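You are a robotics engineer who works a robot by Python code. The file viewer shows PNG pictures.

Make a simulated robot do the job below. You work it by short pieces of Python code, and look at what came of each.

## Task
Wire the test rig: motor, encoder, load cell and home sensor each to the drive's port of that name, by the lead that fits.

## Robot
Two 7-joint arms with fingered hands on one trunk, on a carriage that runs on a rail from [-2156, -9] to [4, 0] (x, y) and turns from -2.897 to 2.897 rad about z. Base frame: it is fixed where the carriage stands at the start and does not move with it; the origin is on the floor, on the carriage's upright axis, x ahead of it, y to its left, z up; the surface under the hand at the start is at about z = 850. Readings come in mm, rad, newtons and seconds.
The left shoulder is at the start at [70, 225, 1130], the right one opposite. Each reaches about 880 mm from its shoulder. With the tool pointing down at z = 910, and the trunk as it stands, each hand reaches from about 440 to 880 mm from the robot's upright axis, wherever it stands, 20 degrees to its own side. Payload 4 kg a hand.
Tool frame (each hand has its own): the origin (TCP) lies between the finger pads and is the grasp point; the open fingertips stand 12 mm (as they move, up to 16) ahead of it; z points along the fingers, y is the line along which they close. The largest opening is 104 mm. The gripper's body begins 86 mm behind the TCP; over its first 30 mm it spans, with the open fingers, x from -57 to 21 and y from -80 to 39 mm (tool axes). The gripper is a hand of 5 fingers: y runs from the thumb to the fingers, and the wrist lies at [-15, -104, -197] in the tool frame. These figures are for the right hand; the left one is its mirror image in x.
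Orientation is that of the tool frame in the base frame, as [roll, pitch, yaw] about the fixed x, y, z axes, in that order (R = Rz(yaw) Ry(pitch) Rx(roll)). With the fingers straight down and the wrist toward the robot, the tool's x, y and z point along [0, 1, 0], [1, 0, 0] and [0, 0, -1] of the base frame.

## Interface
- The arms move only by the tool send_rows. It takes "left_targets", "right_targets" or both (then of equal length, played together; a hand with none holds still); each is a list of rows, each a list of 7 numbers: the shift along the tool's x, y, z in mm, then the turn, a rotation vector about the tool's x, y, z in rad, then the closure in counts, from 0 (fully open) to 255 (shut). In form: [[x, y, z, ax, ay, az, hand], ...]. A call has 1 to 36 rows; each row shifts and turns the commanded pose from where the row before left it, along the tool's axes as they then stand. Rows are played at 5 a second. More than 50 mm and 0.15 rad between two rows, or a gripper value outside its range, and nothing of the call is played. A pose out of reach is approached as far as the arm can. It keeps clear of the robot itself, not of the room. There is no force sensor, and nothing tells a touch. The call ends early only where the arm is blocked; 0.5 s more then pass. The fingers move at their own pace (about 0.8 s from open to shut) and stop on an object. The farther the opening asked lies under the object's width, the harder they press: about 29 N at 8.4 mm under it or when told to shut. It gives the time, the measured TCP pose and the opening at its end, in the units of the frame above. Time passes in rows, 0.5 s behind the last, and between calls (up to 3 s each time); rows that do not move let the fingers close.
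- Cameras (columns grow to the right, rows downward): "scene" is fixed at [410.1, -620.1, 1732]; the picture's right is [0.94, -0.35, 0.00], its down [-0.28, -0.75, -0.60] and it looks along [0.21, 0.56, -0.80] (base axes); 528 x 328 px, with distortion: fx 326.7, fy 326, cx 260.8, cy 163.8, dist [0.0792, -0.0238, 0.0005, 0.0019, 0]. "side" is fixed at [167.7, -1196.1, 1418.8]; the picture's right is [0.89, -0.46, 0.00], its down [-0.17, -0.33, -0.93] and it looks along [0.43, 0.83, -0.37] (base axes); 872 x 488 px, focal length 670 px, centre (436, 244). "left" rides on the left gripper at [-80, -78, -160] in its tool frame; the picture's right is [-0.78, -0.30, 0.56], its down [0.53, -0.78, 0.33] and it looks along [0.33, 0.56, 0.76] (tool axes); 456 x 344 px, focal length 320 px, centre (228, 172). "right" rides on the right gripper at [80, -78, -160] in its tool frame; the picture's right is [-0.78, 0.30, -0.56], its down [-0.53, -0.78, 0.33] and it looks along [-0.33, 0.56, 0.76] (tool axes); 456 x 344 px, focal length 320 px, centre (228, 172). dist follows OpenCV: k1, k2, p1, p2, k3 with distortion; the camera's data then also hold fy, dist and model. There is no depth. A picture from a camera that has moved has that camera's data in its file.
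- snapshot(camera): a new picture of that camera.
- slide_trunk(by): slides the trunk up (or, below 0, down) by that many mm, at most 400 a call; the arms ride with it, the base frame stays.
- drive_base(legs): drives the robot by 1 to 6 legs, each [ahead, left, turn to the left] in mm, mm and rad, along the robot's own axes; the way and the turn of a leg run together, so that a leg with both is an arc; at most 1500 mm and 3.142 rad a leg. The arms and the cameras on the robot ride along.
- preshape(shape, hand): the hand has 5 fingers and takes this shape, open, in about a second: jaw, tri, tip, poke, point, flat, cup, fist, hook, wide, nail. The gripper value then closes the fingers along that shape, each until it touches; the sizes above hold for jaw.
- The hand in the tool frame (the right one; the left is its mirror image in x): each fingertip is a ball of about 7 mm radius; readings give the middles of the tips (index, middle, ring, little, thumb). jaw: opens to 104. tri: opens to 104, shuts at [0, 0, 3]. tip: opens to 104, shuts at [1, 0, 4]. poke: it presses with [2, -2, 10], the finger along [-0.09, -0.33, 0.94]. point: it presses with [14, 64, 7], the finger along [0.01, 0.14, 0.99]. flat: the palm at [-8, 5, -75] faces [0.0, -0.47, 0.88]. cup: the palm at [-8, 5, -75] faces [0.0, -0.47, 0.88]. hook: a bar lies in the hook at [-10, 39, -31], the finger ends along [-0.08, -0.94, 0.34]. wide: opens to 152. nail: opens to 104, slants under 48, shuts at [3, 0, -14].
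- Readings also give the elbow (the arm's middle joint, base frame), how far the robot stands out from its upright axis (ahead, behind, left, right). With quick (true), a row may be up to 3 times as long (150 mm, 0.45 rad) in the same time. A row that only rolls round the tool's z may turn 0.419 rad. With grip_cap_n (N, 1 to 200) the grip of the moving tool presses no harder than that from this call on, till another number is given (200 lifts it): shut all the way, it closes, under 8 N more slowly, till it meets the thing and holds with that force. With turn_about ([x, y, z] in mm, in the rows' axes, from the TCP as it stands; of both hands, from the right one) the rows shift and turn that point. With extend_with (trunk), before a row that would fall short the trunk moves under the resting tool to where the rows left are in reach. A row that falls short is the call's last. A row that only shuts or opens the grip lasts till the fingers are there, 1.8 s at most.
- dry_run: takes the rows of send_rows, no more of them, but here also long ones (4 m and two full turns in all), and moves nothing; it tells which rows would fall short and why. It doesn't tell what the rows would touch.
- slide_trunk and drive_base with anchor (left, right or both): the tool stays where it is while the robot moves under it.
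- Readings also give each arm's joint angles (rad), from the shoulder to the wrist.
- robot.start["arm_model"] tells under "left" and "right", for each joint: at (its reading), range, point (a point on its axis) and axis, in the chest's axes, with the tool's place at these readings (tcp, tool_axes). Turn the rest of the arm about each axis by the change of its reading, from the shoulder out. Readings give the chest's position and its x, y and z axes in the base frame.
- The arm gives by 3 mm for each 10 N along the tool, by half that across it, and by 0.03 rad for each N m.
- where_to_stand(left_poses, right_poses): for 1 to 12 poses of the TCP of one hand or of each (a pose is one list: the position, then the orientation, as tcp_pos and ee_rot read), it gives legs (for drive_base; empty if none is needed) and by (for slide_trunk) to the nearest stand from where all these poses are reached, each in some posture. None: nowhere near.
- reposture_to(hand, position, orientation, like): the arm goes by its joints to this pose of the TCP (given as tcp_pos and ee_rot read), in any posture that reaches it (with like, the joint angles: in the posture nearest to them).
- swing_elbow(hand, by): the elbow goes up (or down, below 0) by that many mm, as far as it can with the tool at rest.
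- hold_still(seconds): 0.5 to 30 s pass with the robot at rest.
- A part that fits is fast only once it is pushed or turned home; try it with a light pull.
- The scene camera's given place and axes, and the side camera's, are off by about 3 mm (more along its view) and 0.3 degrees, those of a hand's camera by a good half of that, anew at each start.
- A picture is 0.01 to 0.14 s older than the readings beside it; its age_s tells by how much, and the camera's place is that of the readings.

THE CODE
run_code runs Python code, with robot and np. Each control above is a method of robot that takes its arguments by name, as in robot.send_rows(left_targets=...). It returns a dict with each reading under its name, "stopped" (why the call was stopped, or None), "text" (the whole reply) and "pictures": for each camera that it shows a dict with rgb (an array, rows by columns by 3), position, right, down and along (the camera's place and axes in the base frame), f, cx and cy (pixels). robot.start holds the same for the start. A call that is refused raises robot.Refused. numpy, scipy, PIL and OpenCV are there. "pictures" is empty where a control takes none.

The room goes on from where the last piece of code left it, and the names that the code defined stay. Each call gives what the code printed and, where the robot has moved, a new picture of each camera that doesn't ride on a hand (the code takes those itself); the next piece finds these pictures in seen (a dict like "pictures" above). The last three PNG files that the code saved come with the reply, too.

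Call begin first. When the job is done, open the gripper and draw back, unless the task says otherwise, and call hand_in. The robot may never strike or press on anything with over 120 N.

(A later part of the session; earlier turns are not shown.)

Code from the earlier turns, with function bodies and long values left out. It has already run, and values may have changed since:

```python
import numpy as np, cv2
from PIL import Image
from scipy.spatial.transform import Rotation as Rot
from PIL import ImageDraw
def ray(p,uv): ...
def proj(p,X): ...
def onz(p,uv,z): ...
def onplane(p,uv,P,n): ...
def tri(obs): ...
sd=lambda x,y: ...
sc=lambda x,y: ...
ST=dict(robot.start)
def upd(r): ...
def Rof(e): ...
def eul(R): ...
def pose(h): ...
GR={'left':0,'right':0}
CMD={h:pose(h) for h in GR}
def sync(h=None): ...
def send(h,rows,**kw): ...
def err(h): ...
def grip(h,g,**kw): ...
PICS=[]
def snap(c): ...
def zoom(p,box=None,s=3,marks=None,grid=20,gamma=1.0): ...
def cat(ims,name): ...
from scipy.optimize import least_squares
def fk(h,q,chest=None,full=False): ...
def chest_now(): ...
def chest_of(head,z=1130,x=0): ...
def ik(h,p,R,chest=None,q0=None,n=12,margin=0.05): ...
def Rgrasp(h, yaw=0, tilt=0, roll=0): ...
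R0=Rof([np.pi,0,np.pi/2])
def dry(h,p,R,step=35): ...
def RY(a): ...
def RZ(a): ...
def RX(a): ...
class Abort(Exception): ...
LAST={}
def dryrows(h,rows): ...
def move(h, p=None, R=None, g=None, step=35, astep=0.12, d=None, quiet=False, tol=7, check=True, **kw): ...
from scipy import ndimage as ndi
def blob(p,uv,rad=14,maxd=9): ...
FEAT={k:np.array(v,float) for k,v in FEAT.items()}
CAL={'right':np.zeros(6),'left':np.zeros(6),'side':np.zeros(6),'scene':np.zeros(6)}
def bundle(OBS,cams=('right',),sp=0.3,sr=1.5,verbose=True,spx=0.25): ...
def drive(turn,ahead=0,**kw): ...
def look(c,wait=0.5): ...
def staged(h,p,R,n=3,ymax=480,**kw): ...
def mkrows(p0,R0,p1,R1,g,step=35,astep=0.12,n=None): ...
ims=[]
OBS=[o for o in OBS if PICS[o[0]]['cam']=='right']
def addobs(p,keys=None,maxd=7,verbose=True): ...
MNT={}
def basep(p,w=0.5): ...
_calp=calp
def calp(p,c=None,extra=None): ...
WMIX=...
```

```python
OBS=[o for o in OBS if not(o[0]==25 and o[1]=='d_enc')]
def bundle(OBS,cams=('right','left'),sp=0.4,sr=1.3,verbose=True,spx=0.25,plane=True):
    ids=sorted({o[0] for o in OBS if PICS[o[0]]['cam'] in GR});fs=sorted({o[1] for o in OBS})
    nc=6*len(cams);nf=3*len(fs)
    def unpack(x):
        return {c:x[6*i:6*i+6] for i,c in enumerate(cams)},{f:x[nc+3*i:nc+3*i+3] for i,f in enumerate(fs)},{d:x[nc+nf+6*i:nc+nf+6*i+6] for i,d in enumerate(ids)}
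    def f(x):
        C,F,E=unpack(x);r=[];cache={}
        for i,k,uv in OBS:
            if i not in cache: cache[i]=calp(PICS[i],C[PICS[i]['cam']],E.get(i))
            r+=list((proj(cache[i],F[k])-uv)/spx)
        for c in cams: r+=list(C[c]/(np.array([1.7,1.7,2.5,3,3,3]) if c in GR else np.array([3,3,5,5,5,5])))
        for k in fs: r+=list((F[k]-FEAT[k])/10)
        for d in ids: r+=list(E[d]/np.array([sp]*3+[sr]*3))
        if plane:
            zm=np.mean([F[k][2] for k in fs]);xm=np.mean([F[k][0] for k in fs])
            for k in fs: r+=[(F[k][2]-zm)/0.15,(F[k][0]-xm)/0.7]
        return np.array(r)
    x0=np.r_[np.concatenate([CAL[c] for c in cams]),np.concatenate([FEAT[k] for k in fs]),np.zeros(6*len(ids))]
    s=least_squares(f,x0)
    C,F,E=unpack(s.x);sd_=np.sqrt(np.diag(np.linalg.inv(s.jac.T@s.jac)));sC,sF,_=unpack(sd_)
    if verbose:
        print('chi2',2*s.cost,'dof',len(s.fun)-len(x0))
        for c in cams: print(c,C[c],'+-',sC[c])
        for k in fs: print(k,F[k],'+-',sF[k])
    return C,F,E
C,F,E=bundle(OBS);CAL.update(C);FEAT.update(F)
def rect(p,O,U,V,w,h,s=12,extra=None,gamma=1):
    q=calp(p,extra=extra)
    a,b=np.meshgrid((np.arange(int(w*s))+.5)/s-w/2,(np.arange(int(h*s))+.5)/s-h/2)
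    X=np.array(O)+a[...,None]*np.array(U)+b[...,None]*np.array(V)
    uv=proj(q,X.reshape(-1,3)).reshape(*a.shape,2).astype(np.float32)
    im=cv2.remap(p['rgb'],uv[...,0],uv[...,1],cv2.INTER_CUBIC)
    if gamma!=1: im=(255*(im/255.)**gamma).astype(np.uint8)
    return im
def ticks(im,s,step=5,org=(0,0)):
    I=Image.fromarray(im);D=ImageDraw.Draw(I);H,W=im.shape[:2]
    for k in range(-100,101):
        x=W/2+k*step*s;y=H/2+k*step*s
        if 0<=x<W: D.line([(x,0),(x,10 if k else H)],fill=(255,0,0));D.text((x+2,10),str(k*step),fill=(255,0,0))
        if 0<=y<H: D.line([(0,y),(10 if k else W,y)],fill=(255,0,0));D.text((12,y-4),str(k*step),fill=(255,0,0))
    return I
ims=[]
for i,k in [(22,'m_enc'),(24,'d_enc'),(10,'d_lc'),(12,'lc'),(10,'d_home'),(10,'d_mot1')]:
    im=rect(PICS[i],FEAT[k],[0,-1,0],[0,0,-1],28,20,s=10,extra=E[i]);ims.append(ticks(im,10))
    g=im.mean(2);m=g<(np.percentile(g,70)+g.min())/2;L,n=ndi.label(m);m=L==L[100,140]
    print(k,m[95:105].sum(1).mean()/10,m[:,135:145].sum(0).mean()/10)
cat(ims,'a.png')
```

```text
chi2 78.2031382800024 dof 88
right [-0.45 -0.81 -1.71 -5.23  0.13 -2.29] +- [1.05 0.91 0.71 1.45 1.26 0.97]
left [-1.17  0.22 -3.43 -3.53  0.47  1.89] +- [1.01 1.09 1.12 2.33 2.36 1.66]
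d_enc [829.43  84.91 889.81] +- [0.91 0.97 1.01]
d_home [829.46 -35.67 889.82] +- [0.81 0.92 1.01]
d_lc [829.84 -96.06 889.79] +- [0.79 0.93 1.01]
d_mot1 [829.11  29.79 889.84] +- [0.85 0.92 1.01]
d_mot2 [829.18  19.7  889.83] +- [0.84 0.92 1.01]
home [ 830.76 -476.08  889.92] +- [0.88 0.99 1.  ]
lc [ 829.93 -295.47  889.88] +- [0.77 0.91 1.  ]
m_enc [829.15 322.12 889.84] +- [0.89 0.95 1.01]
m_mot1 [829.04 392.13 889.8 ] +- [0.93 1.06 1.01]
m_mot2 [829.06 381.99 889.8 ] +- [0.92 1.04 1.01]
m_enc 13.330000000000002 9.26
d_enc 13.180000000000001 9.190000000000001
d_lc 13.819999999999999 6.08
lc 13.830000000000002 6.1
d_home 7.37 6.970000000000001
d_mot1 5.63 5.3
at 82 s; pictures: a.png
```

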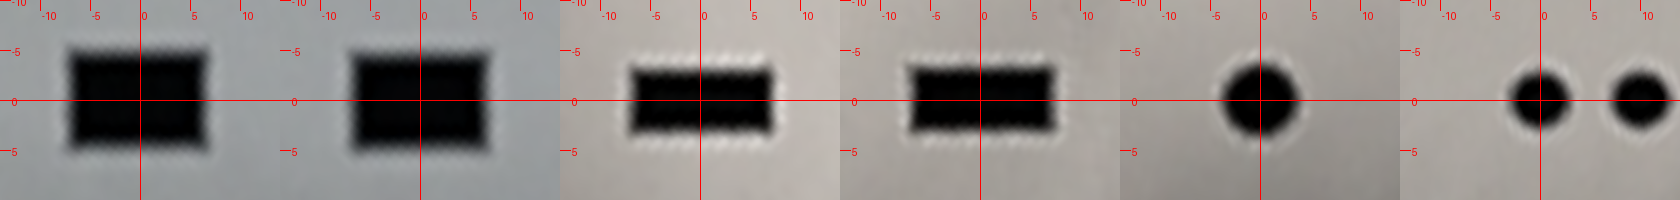

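```python
def boxpts(x0,x1,w,h): return np.array([[x,y,z] for x in (x0,x1) for y in (-w/2,w/2) for z in (-h/2,h/2)])
EDG=[(0,1),(0,2),(1,3),(2,3),(4,5),(4,6),(5,7),(6,7),(0,4),(1,5),(2,6),(3,7)]
def fitcorners(obs,x0,names):
    # obs: (pic, sign triple, uv); plug standing/lying on the table; x = cx,cy,yaw,L,W,H,z0
    def f(x):
        r=[]
        for p,sg,uv in obs:
            X=np.array([x[0],x[1],x[6]+x[5]/2])+RZ(x[2])@(np.array(sg)*x[3:6]/2)
            r+=list(proj(calp(p),X)-uv)
        r.append((x[6]-850)/0.5)
        return r
    s=least_squares(f,x0);print(names,s.x,np.abs(s.fun).max());return s.x
z5=lambda x,y:np.array([x/5-.5,y/5-.5]);z4=lambda x,y:np.array([156+x/4-.5,y/4-.5])
P9,P8,P20,P21=PICS[9],PICS[8],PICS[20],PICS[21]
xo1=fitcorners([(P9,(1,-1,1),z5(785,660)),(P9,(-1,-1,1),z5(960,729)),(P9,(-1,1,1),z5(941,797)),(P9,(1,1,1),z5(757,727)),(P9,(1,1,-1),z5(718,784)),(P9,(-1,1,-1),z5(890,850)),
 (P8,(-1,-1,1),z5(188,362)),(P8,(-1,1,1),z5(161,437)),(P8,(-1,1,-1),z5(138,522))],[606,-31,1.8,30,14,20,850],'o1')
xo2=fitcorners([(P9,(1,-1,1),z5(820,455)),(P9,(-1,-1,1),z5(980,516)),(P9,(-1,1,1),z5(968,576)),(P9,(1,1,-1),z5(760,577)),(P9,(-1,1,-1),z5(915,638)),
 (P8,(-1,-1,1),z5(278,129)),(P8,(-1,1,1),z5(257,196)),(P8,(-1,1,-1),z5(236,294)),(P8,(1,-1,1),z5(30,26))],[645,-19,1.8,30,14,20,850],'o2')
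xg1=fitcorners([(P8,(1,-1,1),z5(783,485)),(P8,(-1,-1,1),z5(915,610)),(P8,(-1,1,1),z5(868,660)),(P8,(1,1,1),z5(737,525)),(P8,(1,1,-1),z5(706,570)),(P8,(-1,1,-1),z5(838,696))],[653,-130,1.3,28,14,16,850],'g1')
xw1=fitcorners([(P20,(1,-1,1),z4(653,738)),(P20,(-1,-1,1),z4(806,660)),(P20,(-1,1,-1),z4(853,737)),(P20,(1,1,-1),z4(703,812)),(P20,(1,1,1),z4(675,781)),
 (P21,(-1,-1,1),z4(753,531)),(P21,(1,-1,1),z4(682,680)),(P21,(1,1,-1),z4(766,724)),(P21,(-1,1,-1),z4(835,580)),(P21,(1,1,1),z4(733,694))],[542,358,1.6,28,10,16,850],'w1')
xw2=fitcorners([(P20,(1,-1,1),z4(577,571)),(P20,(-1,-1,1),z4(712,493)),(P20,(-1,1,-1),z4(758,567)),(P20,(1,1,-1),z4(623,644)),
 (P21,(-1,-1,1),z4(565,484)),(P21,(1,-1,1),z4(502,614)),(P21,(1,1,-1),z4(576,659)),(P21,(-1,1,-1),z4(641,528))],[582,355,1.6,28,10,16,850],'w2')
ims=[]
for p,x,zt in [(P8,xg1,863.5),(P20,xw1,864),(P21,xw1,864),(P9,xo1,865)]:
    ims.append(ticks(rect(p,[x[0],x[1],zt],RZ(x[2])[:,0],-RZ(x[2])[:,1],64,36,s=14,gamma=0.8),14))
cat(ims[:2],'a.png');cat(ims[2:],'b.png')
```

```text
o1 [600.05 -38.57   1.82  29.59  12.29  22.38 850.33] 1.814639046048228
o2 [638.43 -26.77   1.91  28.92  11.86  22.66 850.22] 0.8492169670512055
g1 [ 648.42 -133.56    1.37   29.23   13.35   14.03  850.  ] 0.6376242316868002
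w1 [537.88 351.2    1.5   29.93  10.46  16.39 849.79] 1.3907783463617136
w2 [578.42 348.17   1.5   29.97  11.3   14.95 850.01] 0.42745624706137164
at 82 s; pictures: a.png, b.png
```

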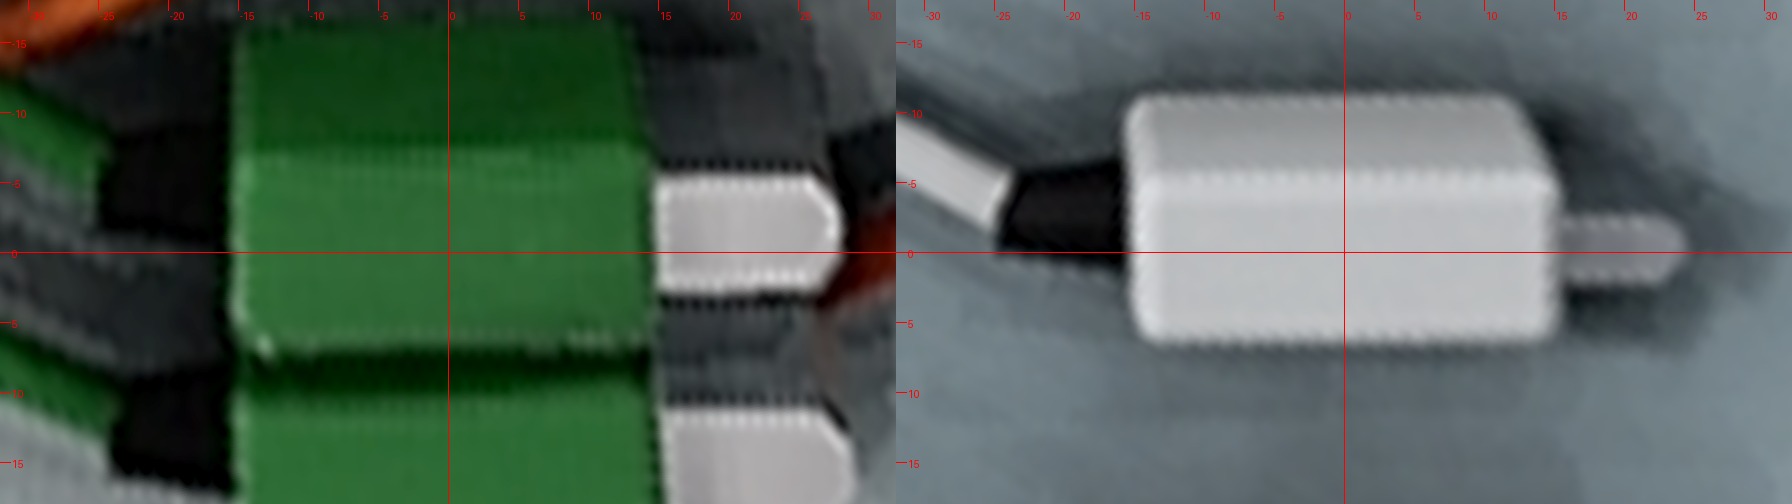

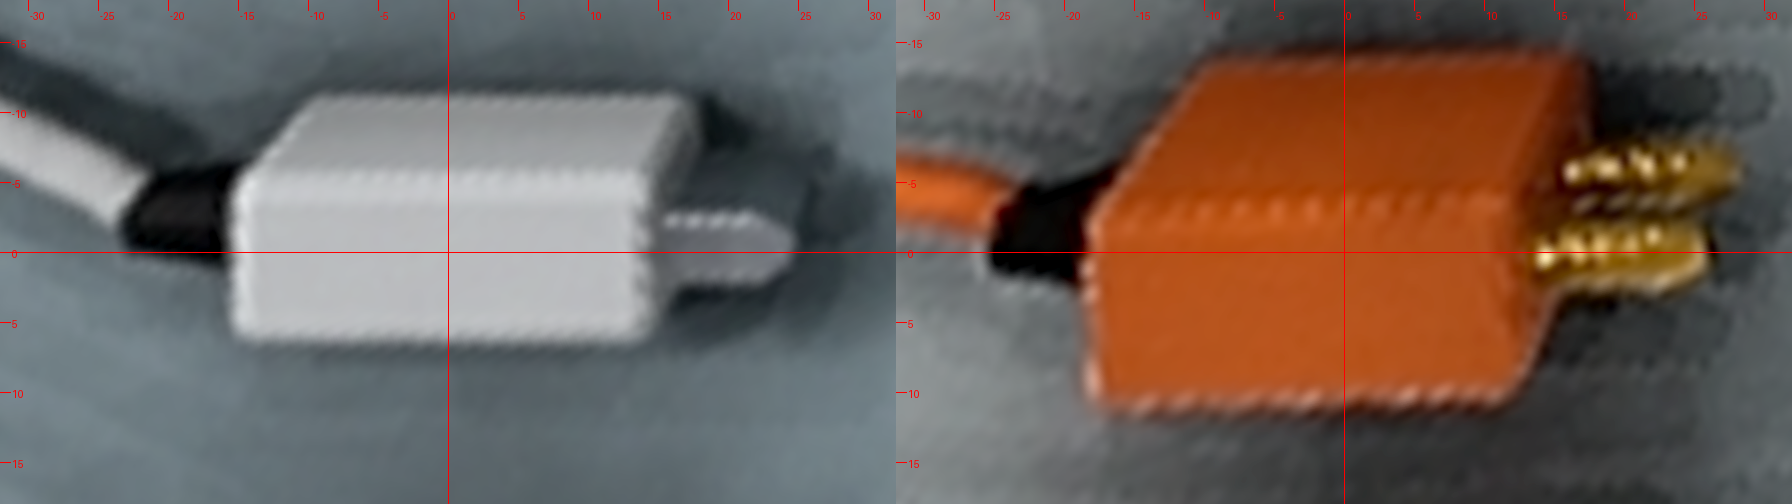

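```python
def relpath(h,ds,step=3,g=None,settle=2,**kw):
    # ds: list of base-frame shifts, played from the commanded pose
    R=pose(h)[1];rows=[]
    if g is not None: GR[h]=g
    for d in ds:
        d=np.array(d,float);n=max(1,int(np.ceil(np.linalg.norm(d)/step)))
        rows+=[[float(x) for x in R.T@d/n]+[0,0,0,GR[h]]]*n
    rows+=[[0,0,0,0,0,0,GR[h]]]*settle
    assert len(rows)<=36,len(rows)
    t=robot.dry_run(**{h+'_targets':rows})['text']
    if 'every row is in reach' not in t: raise Abort('dry run: '+t)
    CMD[h]=(CMD[h][0]+np.sum(ds,0),CMD[h][1])
    r=upd(robot.send_rows(**{h+'_targets':rows},**kw));LAST['r']=r
    if r.get('stopped') or 'short' in r['text']:
        sync(h);raise Abort(r['text'][:600])
    print(h,'at',pose(h)[0],'lag',pose(h)[0]-CMD[h][0],np.round(err(h)[1]*1000).astype(int),'w',ST[h+'_width'])
    return r
def fine(h,p=None,R=None,tol=0.8,n=3,**kw):
    move(h,p,R,**kw)
    for i in range(n):
        e,er=err(h)
        if np.linalg.norm(e)<tol and np.linalg.norm(er)<0.006: break
        move(h)
def shape(h,s):
    upd(robot.preshape(shape=s,hand=h));GR[h]=0;print(s,ST[h+'_width'],ST[h+'_fingertips'])
move('left',[640,250,960],RZ(-0.2)@RY(-0.3)@R0)
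shape('left','poke')
Rp=RY(-0.4)@R0
move('left',[560,348,920],Rp)
print(ST['left_fingertips'])
a=look('left');zoom(a,s=3).save('a.png')
```

```text
left at [638.7 244.9 962. ] err [-1.3 -5.1  2. ] [ 2  2 -4] w 35.1 elb [237.2, 493.1, 1123.7]
poke 0.2 [[-1.6, 10.1, 6.2], [9.3, -2.9, -41.4], [25.3, -7.1, -49.2], [38.2, -7.4, -56.0], [-35.8, 40.8, -31.4]]
left at [561.8 352.6 916.9] err [ 1.8  4.6 -3.1] [-3 -4 -2] w 0.2 elb [95.6, 486.0, 1101.1]
[[-4.0, -8.7, -0.8], [9.2, -3.3, -47.3], [25.2, -6.7, -55.5], [37.1, -7.5, -61.3], [-15.7, 6.8, -39.4]]
at 88 s; pictures: scene, side, a.png
```

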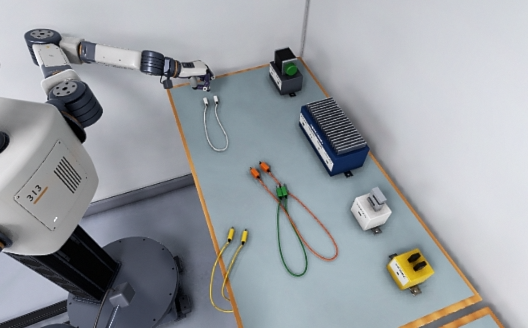

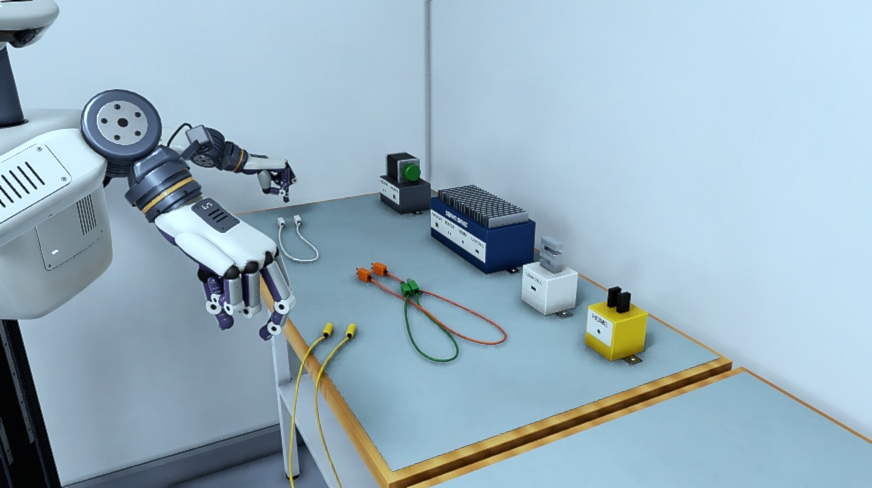

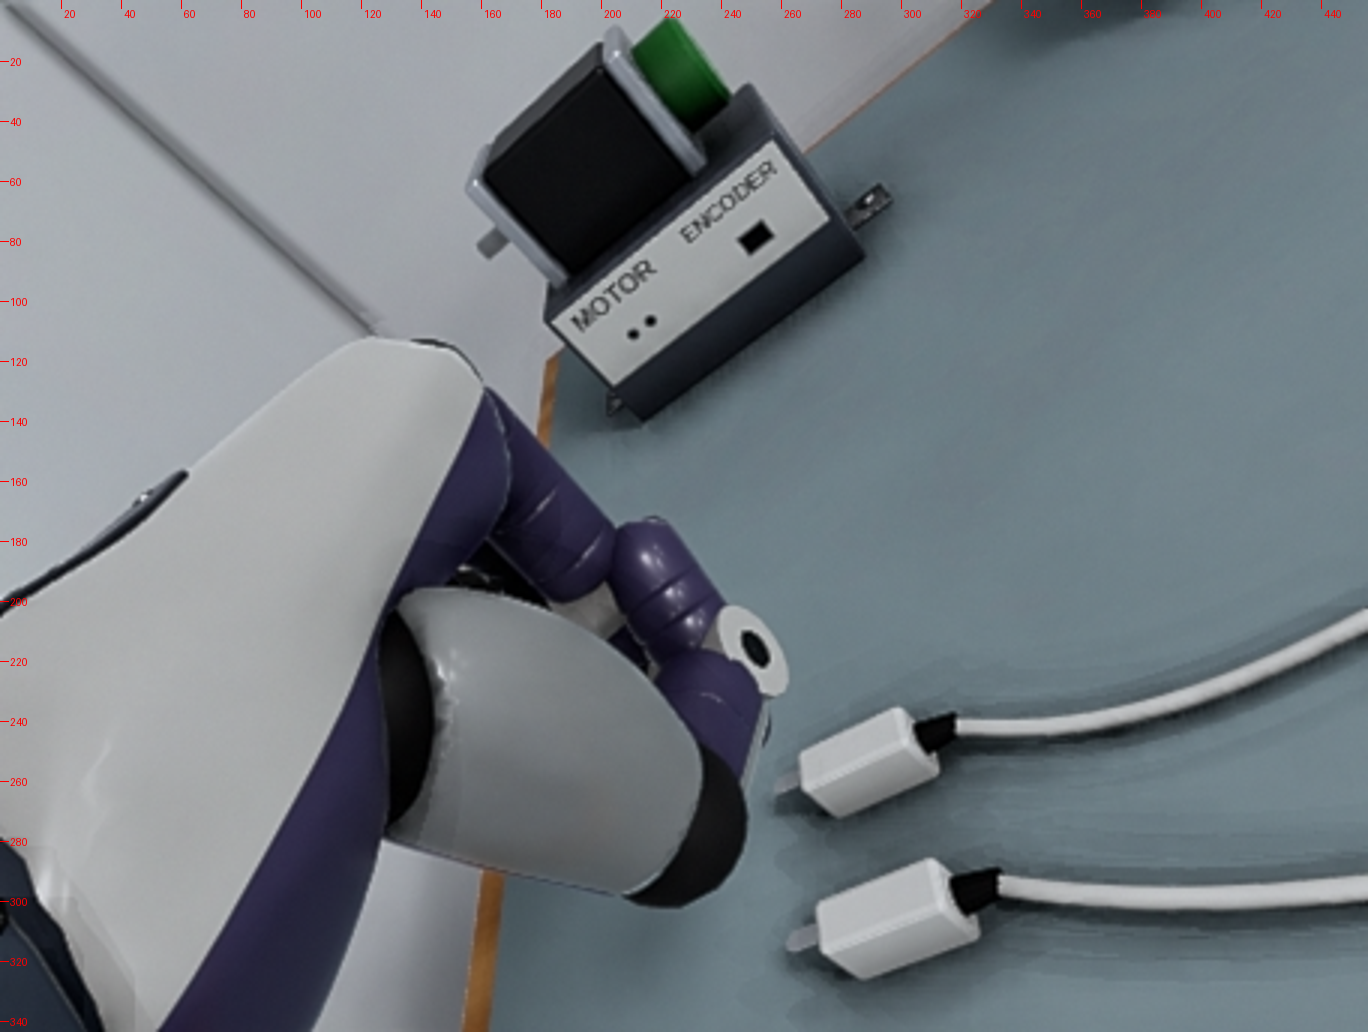

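```python
move('left',[575,348,925],R0,tol=9)
shape('left','tip');grip('left',130)
upd(robot.hold_still(seconds=0.5));print(ST['left_fingertips'])
def tips(h):
    p,R=pose(h);return np.array(ST[h+'_fingertips'])@R.T+p
def topple_pose(h,plug,side,finger,R,zc,gap=3):
    # side=+1: push toward the plug's own -y (right), -1: toward its left
    u=-side*RZ(plug[2])[:,1]
    ball=np.array([plug[0],plug[1],850+zc])-u*(plug[4]/2+7+gap)
    return ball-R@np.array(ST[h+'_fingertips'][finger]),u
Rw=RZ(xw2[2]-np.pi/2)@R0
p,u=topple_pose('left',xw2,1,4,Rw,14);print(p,u)
fine('left',p+[0,0,20],Rw)
print(tips('left'))
a=look('left');zoom(a,(156,130,356,344),s=5,marks=[proj(calp(a),t) for t in tips('left')[[0,4]]]+list(proj(calp(a),[xw2[0],xw2[1],858]+boxpts(-15,15,11.5,16)@RZ(xw2[2]).T))).save('a.png')
```

```text
left at [576.2 345.8 927.7] err [ 1.2 -2.2  2.7] [ 2 -1  5] w 0.2 elb [181.0, 493.1, 1172.5]
tip 93.5 [[-0.3, 55.2, 2.9], [9.2, -3.3, -47.3], [25.2, -6.7, -55.5], [36.2, -7.8, -62.8], [-0.7, -56.0, 1.8]]
left width 48.0 tips [[0.4, 30.7, 4.2], [9.2, -3.3, -47.3], [25.2, -6.7, -55.5], [36.9, -8.7, -62.2], [-0.1, -32.3, 3.1]]
[[0.2, 32.4, 3.8], [9.2, -3.3, -47.3], [25.2, -6.7, -55.5], [36.7, -8.5, -61.1], [0.6, -32.4, 3.3]]
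[595.09 346.41 867.3 ] [ 1.   -0.07 -0.  ]
left at [595.5 347.7 890. ] err [0.41 1.29 2.7 ] [0 4 0] w 50.3 elb [210.2, 491.1, 1167.9]
left at [594.4 346.3 886.9] err [-0.69 -0.11 -0.4 ] [0 2 1] w 50.3 elb [208.0, 492.2, 1167.8]
left at [594.3 346.3 887. ] err [-0.79 -0.11 -0.3 ] [0 4 1] w 50.3 elb [208.0, 492.2, 1167.8]
left at [595.5 344.9 886.1] err [ 0.41 -1.51 -1.2 ] [-1 -5  0] w 50.3 elb [207.4, 494.4, 1168.7]
[[627.85 342.84 882.45]
 [592.64 354.37 933.38]
 [590.32 370.58 941.54]
 [589.3  382.18 947.12]
 [563.24 347.75 882.65]]
at 97 s; pictures: scene, side, a.png
```

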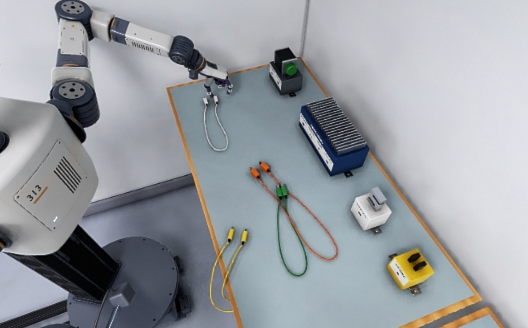

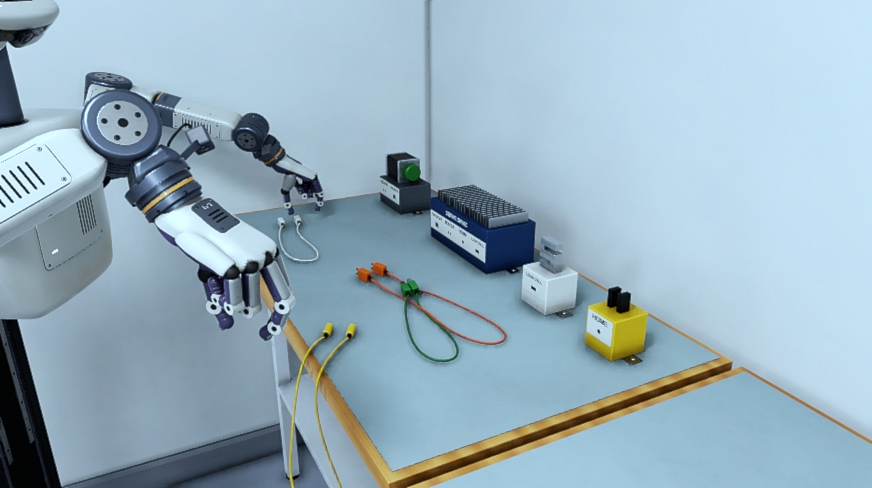

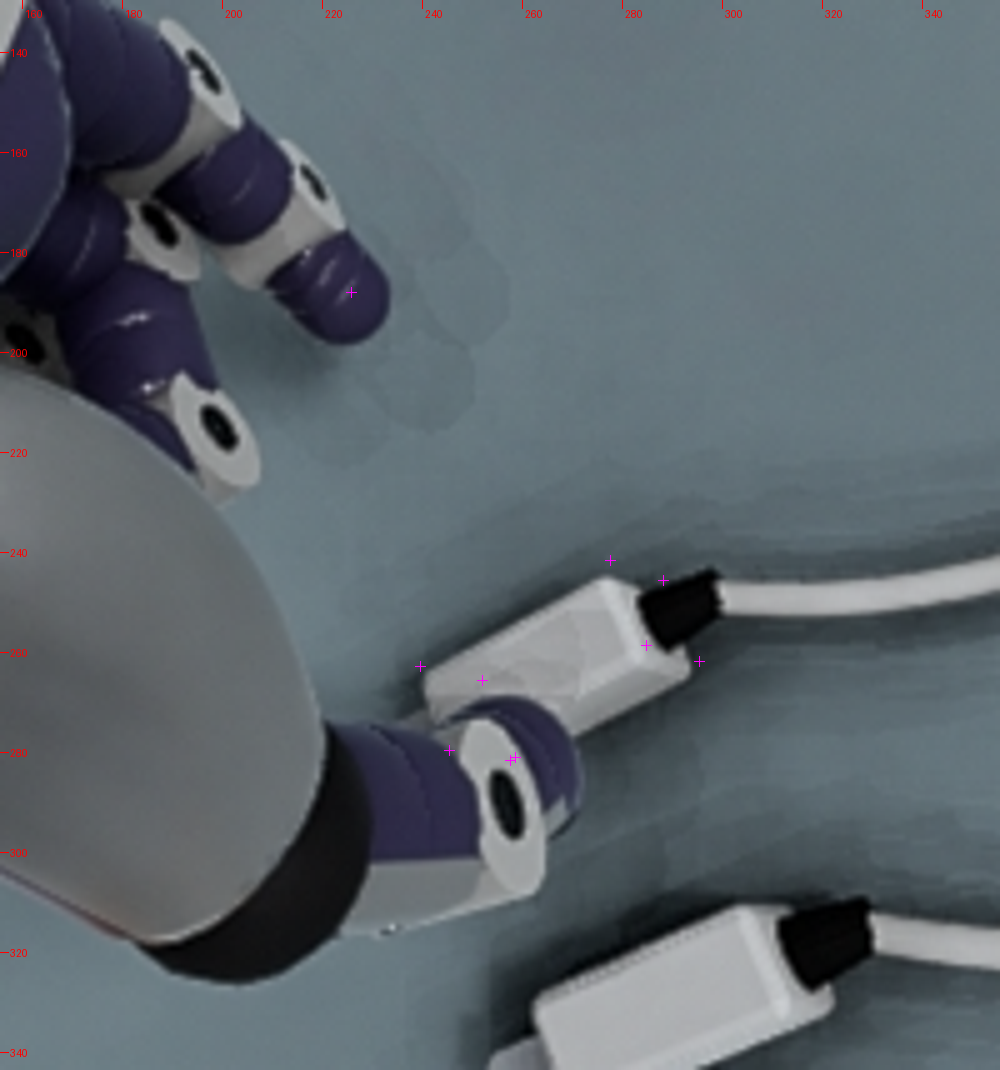

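```python
Z=np.array([0,0,1.])
relpath('left',[[0,0,-19]],step=5)
relpath('left',[u*3,u*7.5+Z*4.5,u*13+Z*1],step=2)
a=look('left',0)
relpath('left',[Z*25],step=4)
b=look('left')
cat([zoom(a,(156,130,356,344),s=4),zoom(b,(156,130,356,344),s=4)],'a.png')
```

```text
left at [595.6 345.4 867.7] lag [ 0.51 -1.01 -0.6 ] [-1 -5  0] w 50.3
left at [618.  342.2 871.5] lag [-0.53 -2.58 -2.3 ] [-1 -5  0] w 50.4
left at [617.9 343.2 897.3] lag [-0.63 -1.58 -1.5 ] [-1 -5  0] w 50.4
at 104 s; pictures: scene, side, a.png
```

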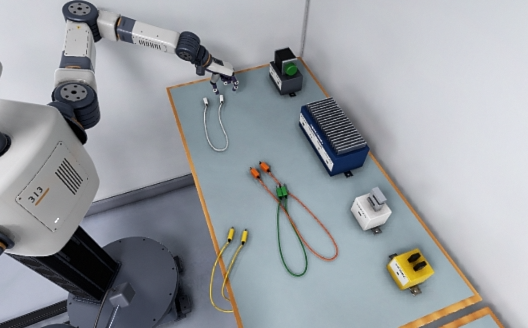

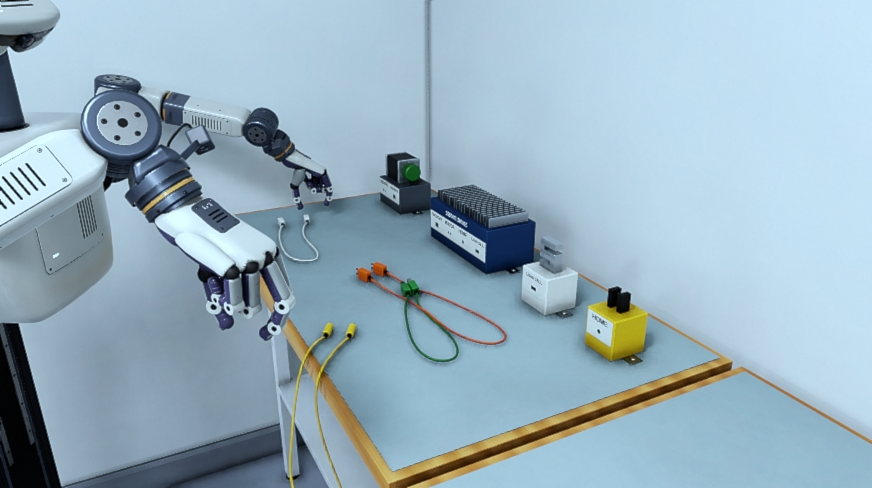

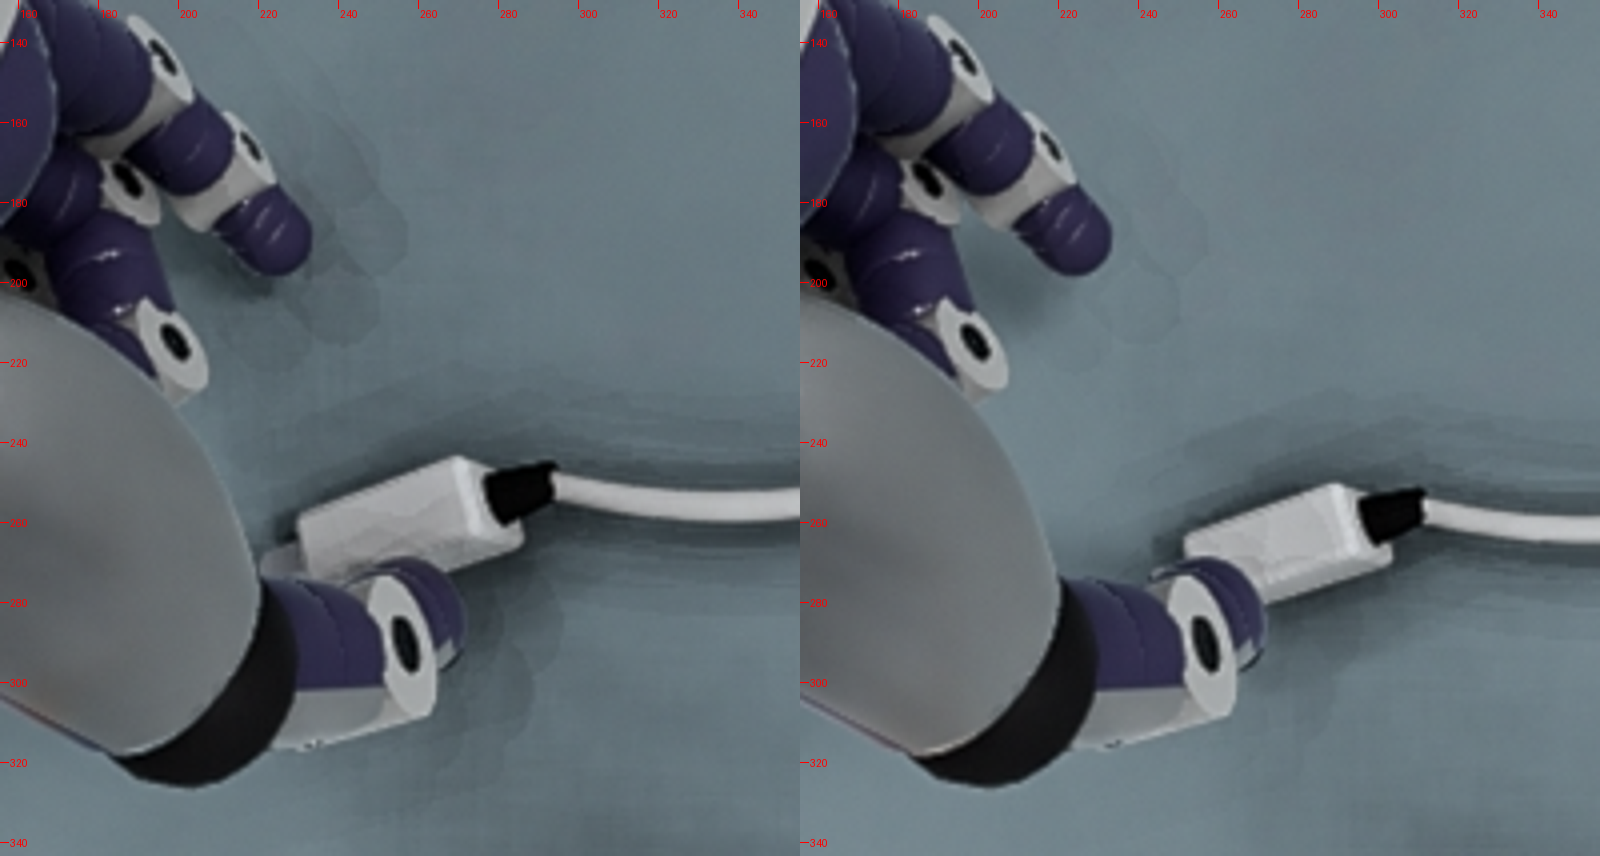

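```python
from scipy.spatial import ConvexHull
DIM={'white':dict(L=30,W=16,T=11.5,tl=10,tw=12,tt=4.5),'green':dict(L=30,W=15.7,T=14,tl=13,tw=11.7,tt=8),
     'orange':dict(L=30,W=22,T=12.5,tl=12,d=4,sp=10),'yellow':dict(L=30,W=13,tl=10,d=5.5)}
_sph=np.array([[np.cos(a)*np.cos(b),np.sin(a)*np.cos(b),np.sin(b)] for a in np.linspace(0,2*np.pi,12,endpoint=False) for b in np.linspace(-np.pi/2,np.pi/2,7)])
def ring(x,r,y=0,n=24):
    a=np.linspace(0,2*np.pi,n,endpoint=False);return np.stack([np.full(n,x),y+r*np.cos(a),r*np.sin(a)],1)
def parts(kind,D=None):
    D=D or DIM[kind];L=D['L']/2;out=[]
    if kind=='yellow':
        r=D['W']/2;out.append(np.vstack([ring(-L,r-1),ring(-L+1,r),ring(L-1,r),ring(L,r-1)]))
        out.append(np.vstack([ring(L,D['d']/2),ring(L+D['tl']-2,D['d']/2),ring(L+D['tl'],D['d']/2-1.2)]))
    else:
        r=1.3;out.append((boxpts(-L+r,L-r,D['W']-2*r,D['T']-2*r)[:,None]+r*_sph[None]).reshape(-1,3))
        if kind=='orange':
            for y in (-D['sp']/2,D['sp']/2): out.append(np.vstack([ring(L,D['d']/2,y),ring(L+D['tl']-2,D['d']/2,y),ring(L+D['tl'],D['d']/2-1,y)]))
        else:
            out.append(np.vstack([boxpts(L,L+D['tl']-2,D['tw'],D['tt']),boxpts(L,L+D['tl'],D['tw']-3,D['tt']-3)]))
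    out.append(np.vstack([ring(-L,3.6),ring(-L-9,2.6)]))
    return out
def outline(q,kind,P,R,D=None,ds=1.2):
    # silhouette samples: (part, i, j, t), with pixel and outward normal
    ps=parts(kind,D);uvs=[proj(q,P+x@R.T) for x in ps];hs=[ConvexHull(u) for u in uvs];S=[]
    cam=R.T@(q['position']-P)
    for k in range(len(ps)-1):
        v=hs[k].vertices
        for i,j in zip(v,np.roll(v,-1)):
            e=uvs[k][j]-uvs[k][i];l=np.linalg.norm(e)
            if l<2.5: continue
            n=np.array([e[1],-e[0]])/l
            for t in (np.arange(int(l/ds))+.5)/int(l/ds):
                uv=uvs[k][i]+t*e
                if any((hs[m].equations[:,:2]@uv+hs[m].equations[:,2]).max()<1.0 for m in range(len(ps)) if m!=k): continue
                S.append((k,i,j,t,uv,n))
    return S,uvs,hs
def fingermask(p):
    q=calp(p);m=np.zeros(p['rgb'].shape[:2],np.uint8)
    im=cv2.GaussianBlur(p['rgb'],(0,0),0.7).astype(int)
    m[(im[...,2]-im[...,1]>8)&(im[...,0]>=im[...,1]-3)&(im[...,2]>im[...,0])&(im.max(2)<150)]=1
    m=cv2.morphologyEx(m,cv2.MORPH_OPEN,np.ones((3,3),np.uint8))
    return cv2.dilate(m,np.ones((5,5),np.uint8))>0
def edgefind(p,S,win,mask=None,excl=None):
    if 'f32' not in p: p['f32']=p['rgb'].astype(np.float32)
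    s=np.arange(-win-1,win+1.01,0.25);out=[]
    for k,i,j,t,uv,n in S:
        x,y=int(round(uv[0])),int(round(uv[1]))
        if not(3<=x<p['rgb'].shape[1]-3 and 3<=y<p['rgb'].shape[0]-3): continue
        if mask is not None and mask[y,x]: continue
        if excl is not None and excl(uv): continue
        pts=(uv+s[:,None]*n).astype(np.float32)
        c=cv2.remap(p['f32'],pts[None,:,0],pts[None,:,1],cv2.INTER_CUBIC)[0]
        g=np.linalg.norm(c[6:]-c[:-6],axis=1);ss=s[3:-3]
        b=np.argmax(g*np.exp(-0.5*(ss/(win*0.9))**2))
        while 0<b<len(g)-1 and max(g[b-1],g[b+1])>g[b]: b+=1 if g[b+1]>g[b-1] else -1
        if b in(0,len(g)-1) or g[b]<14: continue
        dd=0.5*(g[b-1]-g[b+1])/(g[b-1]-2*g[b]+g[b+1]-1e-9)
        out.append((k,i,j,t,uv+(ss[b]+0.25*dd)*n,n,min(1,g[b]/40)))
    return out
def fitplug(kind,views,P,R,sig=(5,5,0.3,0.02,0.02,0.3),wins=(5,3,2,1.5),dims=(),frame=None,verbose=True,shift=0):
    # views: list of (picture, camera in the frame of P,R); sig: prior along that frame's axes
    P0=np.array(P,float);D0=dict(DIM[kind]);nd=len(dims);ns=2*(len(views)-1) if shift else 0
    x=np.zeros(6+nd+ns);Fm=np.eye(3) if frame is None else frame
    def un(x):
        D=dict(D0)
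        for i,k in enumerate(dims): D[k]=D0[k]+x[6+i]
        return P0+Fm@x[:3],Rot.from_rotvec(Fm@x[3:6]).as_matrix()@R,D
    def sh(x,vi): return x[6+nd+2*(vi-1):6+nd+2*vi] if (shift and vi>0) else np.zeros(2)
    masks=[fingermask(p) if p['cam'] in GR else None for p,q in views]
    for win in wins:
        Pc,Rc,D=un(x);Es=[]
        for vi,((p,q),m) in enumerate(zip(views,masks)):
            S=[(k,i,j,t,uv+sh(x,vi),n) for k,i,j,t,uv,n in outline(q,kind,Pc,Rc,D)[0]]
            Es.append(edgefind(p,S,win,m,p.get('excl')))
        def f(x):
            Pc,Rc,D=un(x);ps=parts(kind,D);r=[]
            for vi,((p,q),E_) in enumerate(zip(views,Es)):
                uvs=[proj(q,Pc+a@Rc.T)+sh(x,vi) for a in ps]
                e=np.array([(uvs[k][i]*(1-t)+uvs[k][j]*t-m)@n for k,i,j,t,m,n,w in E_]);w=np.array([o[6] for o in E_])
                c=win/4;r.append(w*np.sign(e)*c*np.sqrt(np.log1p((e/c)**2))/0.6)
            return np.concatenate(r+[x[:6]/np.array(sig),x[6:6+nd]/1.5,x[6+nd:]/max(shift,1e-3)])
        s=least_squares(f,x,x_scale=np.r_[1,1,1,.05,.05,.05,np.ones(nd+ns)]);x=s.x
    Pc,Rc,D=un(x);sdv=np.sqrt(np.diag(np.linalg.inv(s.jac.T@s.jac)))
    if verbose: print(kind,'P',Pc,'rpy',eul(Rc).round(3),'d',x.round(2),'sd',sdv[:6].round(2),'n',[len(e) for e in Es],'rms',round(np.sqrt(np.mean(s.fun**2)),2),{k:round(D[k],2) for k in dims})
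    return Pc,Rc
def overlay(p,q,kind,P,R,s=6,half=55,gamma=0.8):
    c=proj(q,P+R[:,0]*3);box=[int(c[0])-half,int(c[1])-half,int(c[0])+half,int(c[1])+half]
    I=zoom(p,box,s=s,gamma=gamma,grid=10);Dr=ImageDraw.Draw(I)
    for x in parts(kind):
        uv=proj(q,P+x@R.T);v=ConvexHull(uv).vertices
        Dr.line([((uv[i,0]-box[0]+.5)*s,(uv[i,1]-box[1]+.5)*s) for i in list(v)+[v[0]]],fill=(255,0,255))
    return I
def ontable(kind,x,y,yaw,stand):
    D=DIM[kind];h=D['W'] if (stand or kind=='yellow') else D['T']
    return np.array([x,y,850+h/2]),RZ(yaw)@RX(np.pi/2 if stand else 0)
V=lambda *ps:[(p,calp(p)) for p in ps]
ims=[]
for kind,x,ps,dims in [('white',xw1,(P20,P21),('L','W','T','tl')),('green',xg1,(P8,PICS[7]),('L','W','T','tl')),('orange',xo2,(P9,P8),('L','W','T','tl')),('orange',xo1,(P9,P8),('L','W','T','tl'))]:
    P,R=fitplug(kind,V(*ps),*ontable(kind,x[0],x[1],x[2],True),dims=dims,shift=1.0,sig=(5,5,1,0.02,0.02,0.3));ims.append(overlay(ps[0],calp(ps[0]),kind,P,R,s=5,half=45))
cat(ims,'a.png')
P,R=fitplug('white',V(b),*ontable('white',598,346,1.6,True));W2=(P,R)
overlay(b,calp(b),'white',P,R).save('b.png')
```

```text
white P [537.68 351.3  858.09] rpy [ 1.58 -0.    1.5 ] d [-0.19  0.1   0.09  0.    0.01 -0.   -0.01  0.71  0.14 -0.61  0.    0.07] sd [0.38 0.16 0.87 0.01 0.02 0.01] n [94, 92] rms 0.26 {'L': np.float64(29.99), 'W': np.float64(16.71), 'T': np.float64(11.64), 'tl': np.float64(9.39)}
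green P [ 647.02 -133.61  858.24] rpy [ 1.57 -0.    1.39] d [-1.41 -0.05  0.39  0.    0.    0.02  0.16 -0.07 -0.19  0.47 -0.49 -1.38] sd [0.72 0.24 0.93 0.02 0.02 0.02] n [96, 82] rms 0.27 {'L': np.float64(30.16), 'W': np.float64(15.63), 'T': np.float64(13.81), 'tl': np.float64(13.47)}
orange P [638.18 -27.16 862.05] rpy [1.58 0.   1.9 ] d [-0.24 -0.4   1.05 -0.    0.01 -0.01 -0.18 -1.16  1.25 -1.06 -1.02 -0.32] sd [0.6  0.16 0.74 0.01 0.02 0.01] n [105, 95] rms 0.4 {'L': np.float64(29.82), 'W': np.float64(20.84), 'T': np.float64(13.75), 'tl': np.float64(10.94)}
orange P [599.85 -39.05 861.94] rpy [1.57 0.01 1.84] d [-0.2  -0.48  0.94 -0.   -0.    0.02 -0.48 -0.64  1.46 -0.69 -1.3  -0.09] sd [0.48 0.17 0.75 0.01 0.02 0.01] n [112, 63] rms 0.39 {'L': np.float64(29.52), 'W': np.float64(21.36), 'T': np.float64(13.96), 'tl': np.float64(11.31)}
white P [599.33 345.7  858.09] rpy [1.61 0.   1.35] d [ 1.33 -0.3   0.09  0.    0.04 -0.25] sd [0.12 0.22 0.3  0.02 0.01 0.01] n [75] rms 0.41 {}
at 104 s; pictures: a.png, b.png
```

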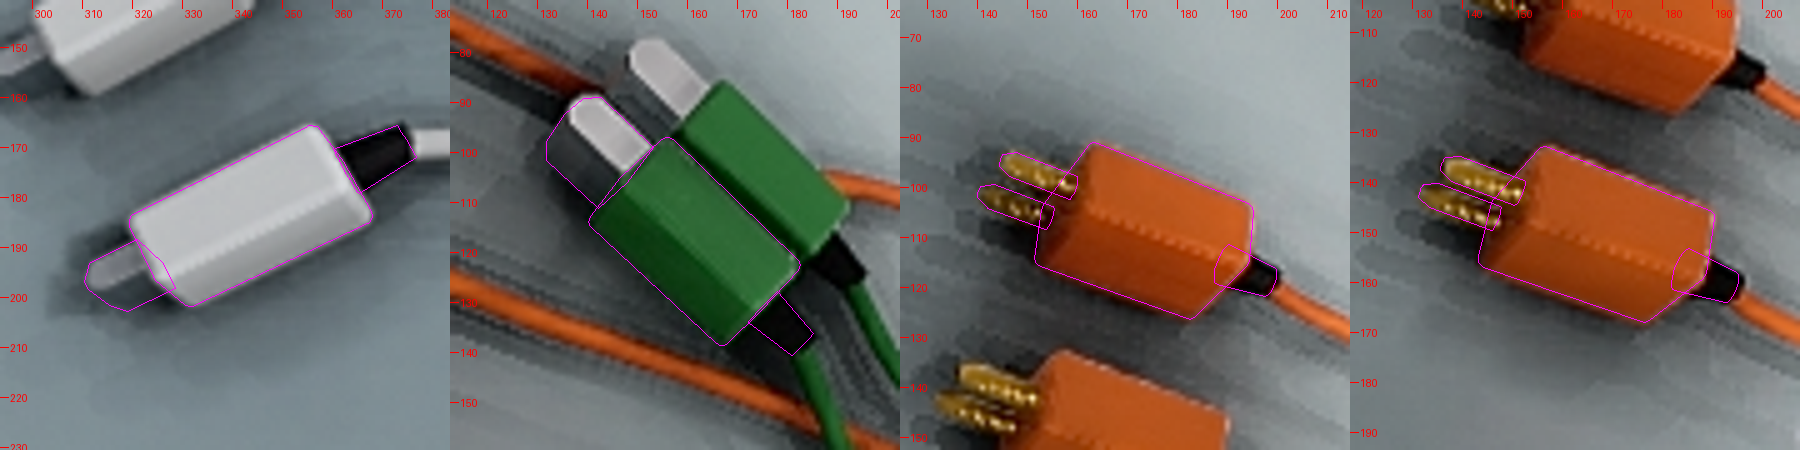

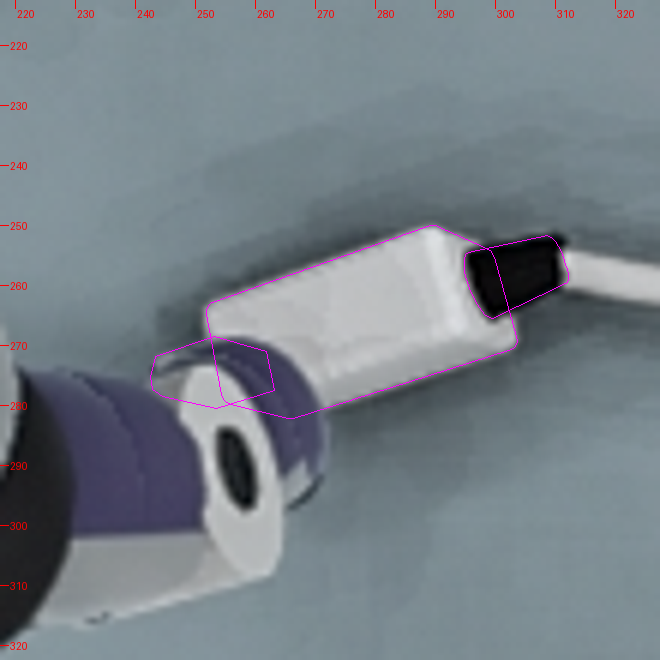

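```python
DIM['white'].update(W=16.4,T=11.7,tl=9.6);DIM['green'].update(W=15.8,T=13.9,tl=13.5);DIM['orange'].update(W=21.6,T=13.9,tl=11.2)
def inhand(h,p):
    # camera of hand h in its own tool frame
    T,Mm=MNT[h];q={k:v for k,v in p.items() if isinstance(k,str)};q['position']=T;q['right'],q['down'],q['along']=Mm.T
    return _calp(q)
Rw=RZ(1.35-np.pi/2)@R0
move('left',[599.3,345.7,895],Rw,g=172)
move('left',[599.3,345.7,875])
fine('left',[599.3,345.7,863],step=6,tol=1.3,n=1)
a=look('left')
grip('left',255,grip_cap_n=15)
b=look('left');print(ST['left_width'],ST['left_fingertips'])
relpath('left',[Z*25],step=5)
c=look('left')
cat([zoom(x,(180,160,320,300),s=4) for x in (a,b,c)],'a.png')
```

```text
left at [601.4 345.4 894.7] err [ 2.1 -0.3 -0.3] [-1 -5  0] w 31.0 elb [211.2, 492.5, 1172.0]
left at [596.8 346.6 874.3] err [-2.5  0.9 -0.7] [3 4 0] w 32.0 elb [215.4, 490.9, 1174.6]
left at [600.6 344.8 864.5] err [ 1.3 -0.9  1.5] [3 4 0] w 32.0 elb [220.5, 490.8, 1173.1]
left at [599.2 346.2 863.6] err [-0.1  0.5  0.6] [ 1 -6 -1] w 32.0 elb [221.8, 492.3, 1173.4]
left width 4.8 tips [[-0.2, 8.4, 4.0], [9.2, -4.2, -52.5], [25.3, -6.8, -61.1], [36.0, -8.0, -66.5], [2.3, -12.7, 2.6]]
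5.0 [[-0.2, 8.4, 4.0], [8.3, -2.7, -55.9], [24.9, -5.9, -64.2], [37.8, -7.0, -70.6], [1.0, -12.4, 2.7]]
left at [599.8 346.3 887.1] lag [ 0.5  0.6 -0.9] [ 1 -6 -1] w 5.0
at 113 s; pictures: scene, side, a.png
```

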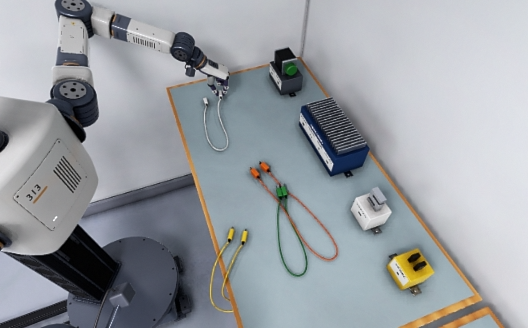

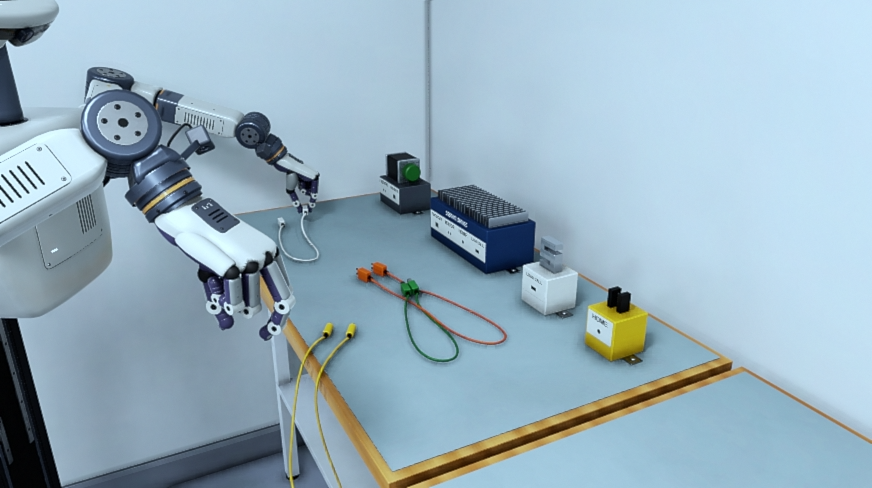

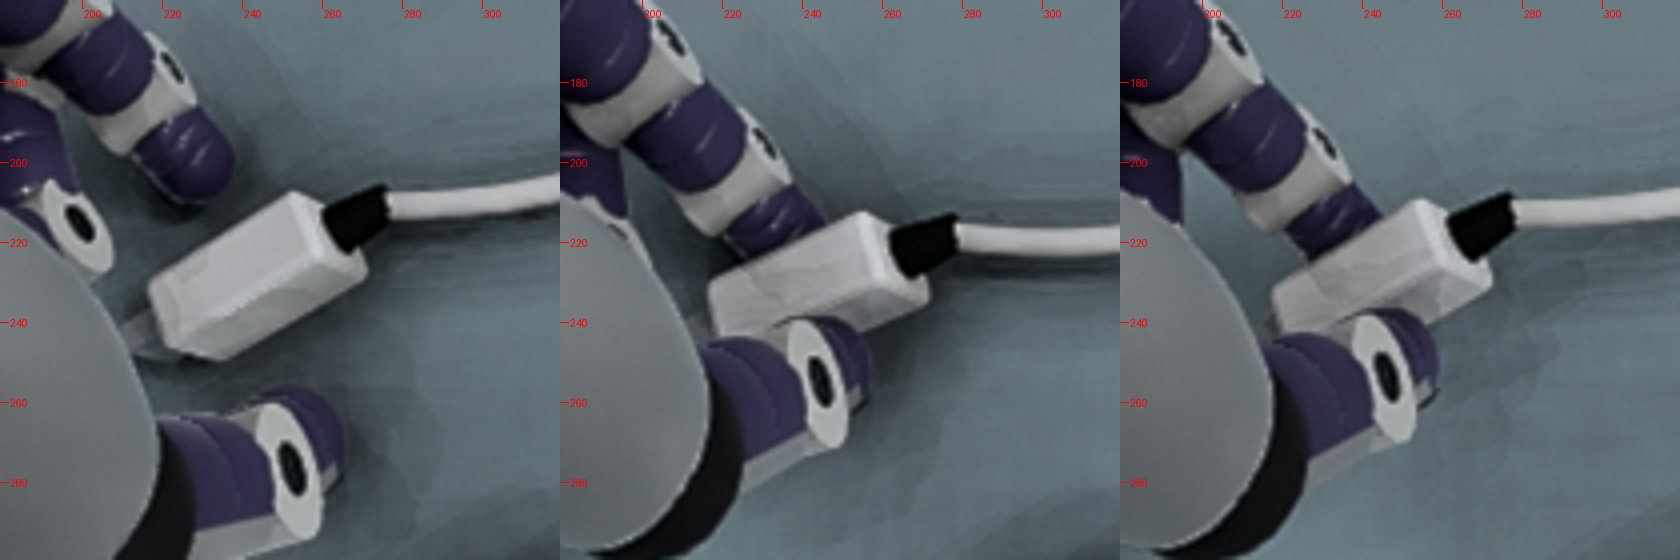

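```python
def totool(p,h,P,R):
    t,Rt=p['poses'][h];return Rt.T@(P-t),Rt.T@R
Pa,Ra=fitplug('white',V(a),*W2)
Pt,Rt=totool(a,'left',Pa,Ra);print(Pt,eul(Rt))
ims=[]
for x in (a,b,c):
    Pt,Rt=fitplug('white',[(x,inhand('left',x))],Pt,Rt,sig=(3,3,1,0.1,0.1,0.1),wins=(7,5,3,2,1.5));ims.append(overlay(x,inhand('left',x),'white',Pt,Rt,s=5,half=45))
ax=RZ(1.35)[:,0]
move('left',d=[0,0,12])
Rr=Rot.from_rotvec(ax*1.05).as_matrix()@Rw
move('left',R=Rr)
d=look('left');s=snap('side')
Pt,Rt=fitplug('white',[(d,inhand('left',d))],Pt,Rt,sig=(3,3,1,0.1,0.1,0.1),wins=(7,5,3,2,1.5));ims.append(overlay(d,inhand('left',d),'white',Pt,Rt,s=5,half=45))
cat(ims,'a.png');cat([zoom(d,s=2),zoom(s,(250,150,370,280),s=6)],'b.png')
```

```text
white P [599.53 344.95 858.08] rpy [1.6  0.01 1.35] d [ 0.2  -0.75 -0.01 -0.01 -0.01 -0.01] sd [0.17 0.14 0.29 0.01 0.01 0.01] n [107] rms 0.27 {}
[-1.16  0.57  5.62] [-1.54 -0.01  0.  ]
white P [-1.62  0.54  5.22] rpy [-1.55 -0.02  0.01] d [-0.46 -0.03 -0.4  -0.01 -0.    0.  ] sd [0.35 0.37 0.77 0.01 0.02 0.01] n [107] rms 0.26 {}
white P [-1.05 -1.51  4.97] rpy [-1.52 -0.01  0.12] d [ 0.57 -2.05 -0.25  0.03  0.01  0.11] sd [0.4  0.39 0.84 0.02 0.03 0.01] n [54] rms 0.41 {}
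white P [-2.08 -1.2   4.98] rpy [-1.52 -0.01  0.01] d [-1.02  0.32  0.01 -0.01 -0.   -0.11] sd [0.37 0.38 0.81 0.02 0.03 0.02] n [53] rms 0.37 {}
left at [598.5 344.2 900.4] err [-0.8 -1.5  0.4] [-10   1  -1] w 4.7 elb [205.8, 491.1, 1175.7]
left at [597.5 347.3 901.1] err [-1.8  1.6  1.1] [0 2 2] w 4.7 elb [404.7, 402.5, 1111.7]
white P [-1.98 -1.22  4.7 ] rpy [-1.5  -0.04  0.01] d [ 0.09 -0.02 -0.28  0.03 -0.03  0.01] sd [0.37 0.38 0.8  0.02 0.03 0.02] n [58] rms 0.31 {}
at 117 s; pictures: scene, side, a.png, b.png
```

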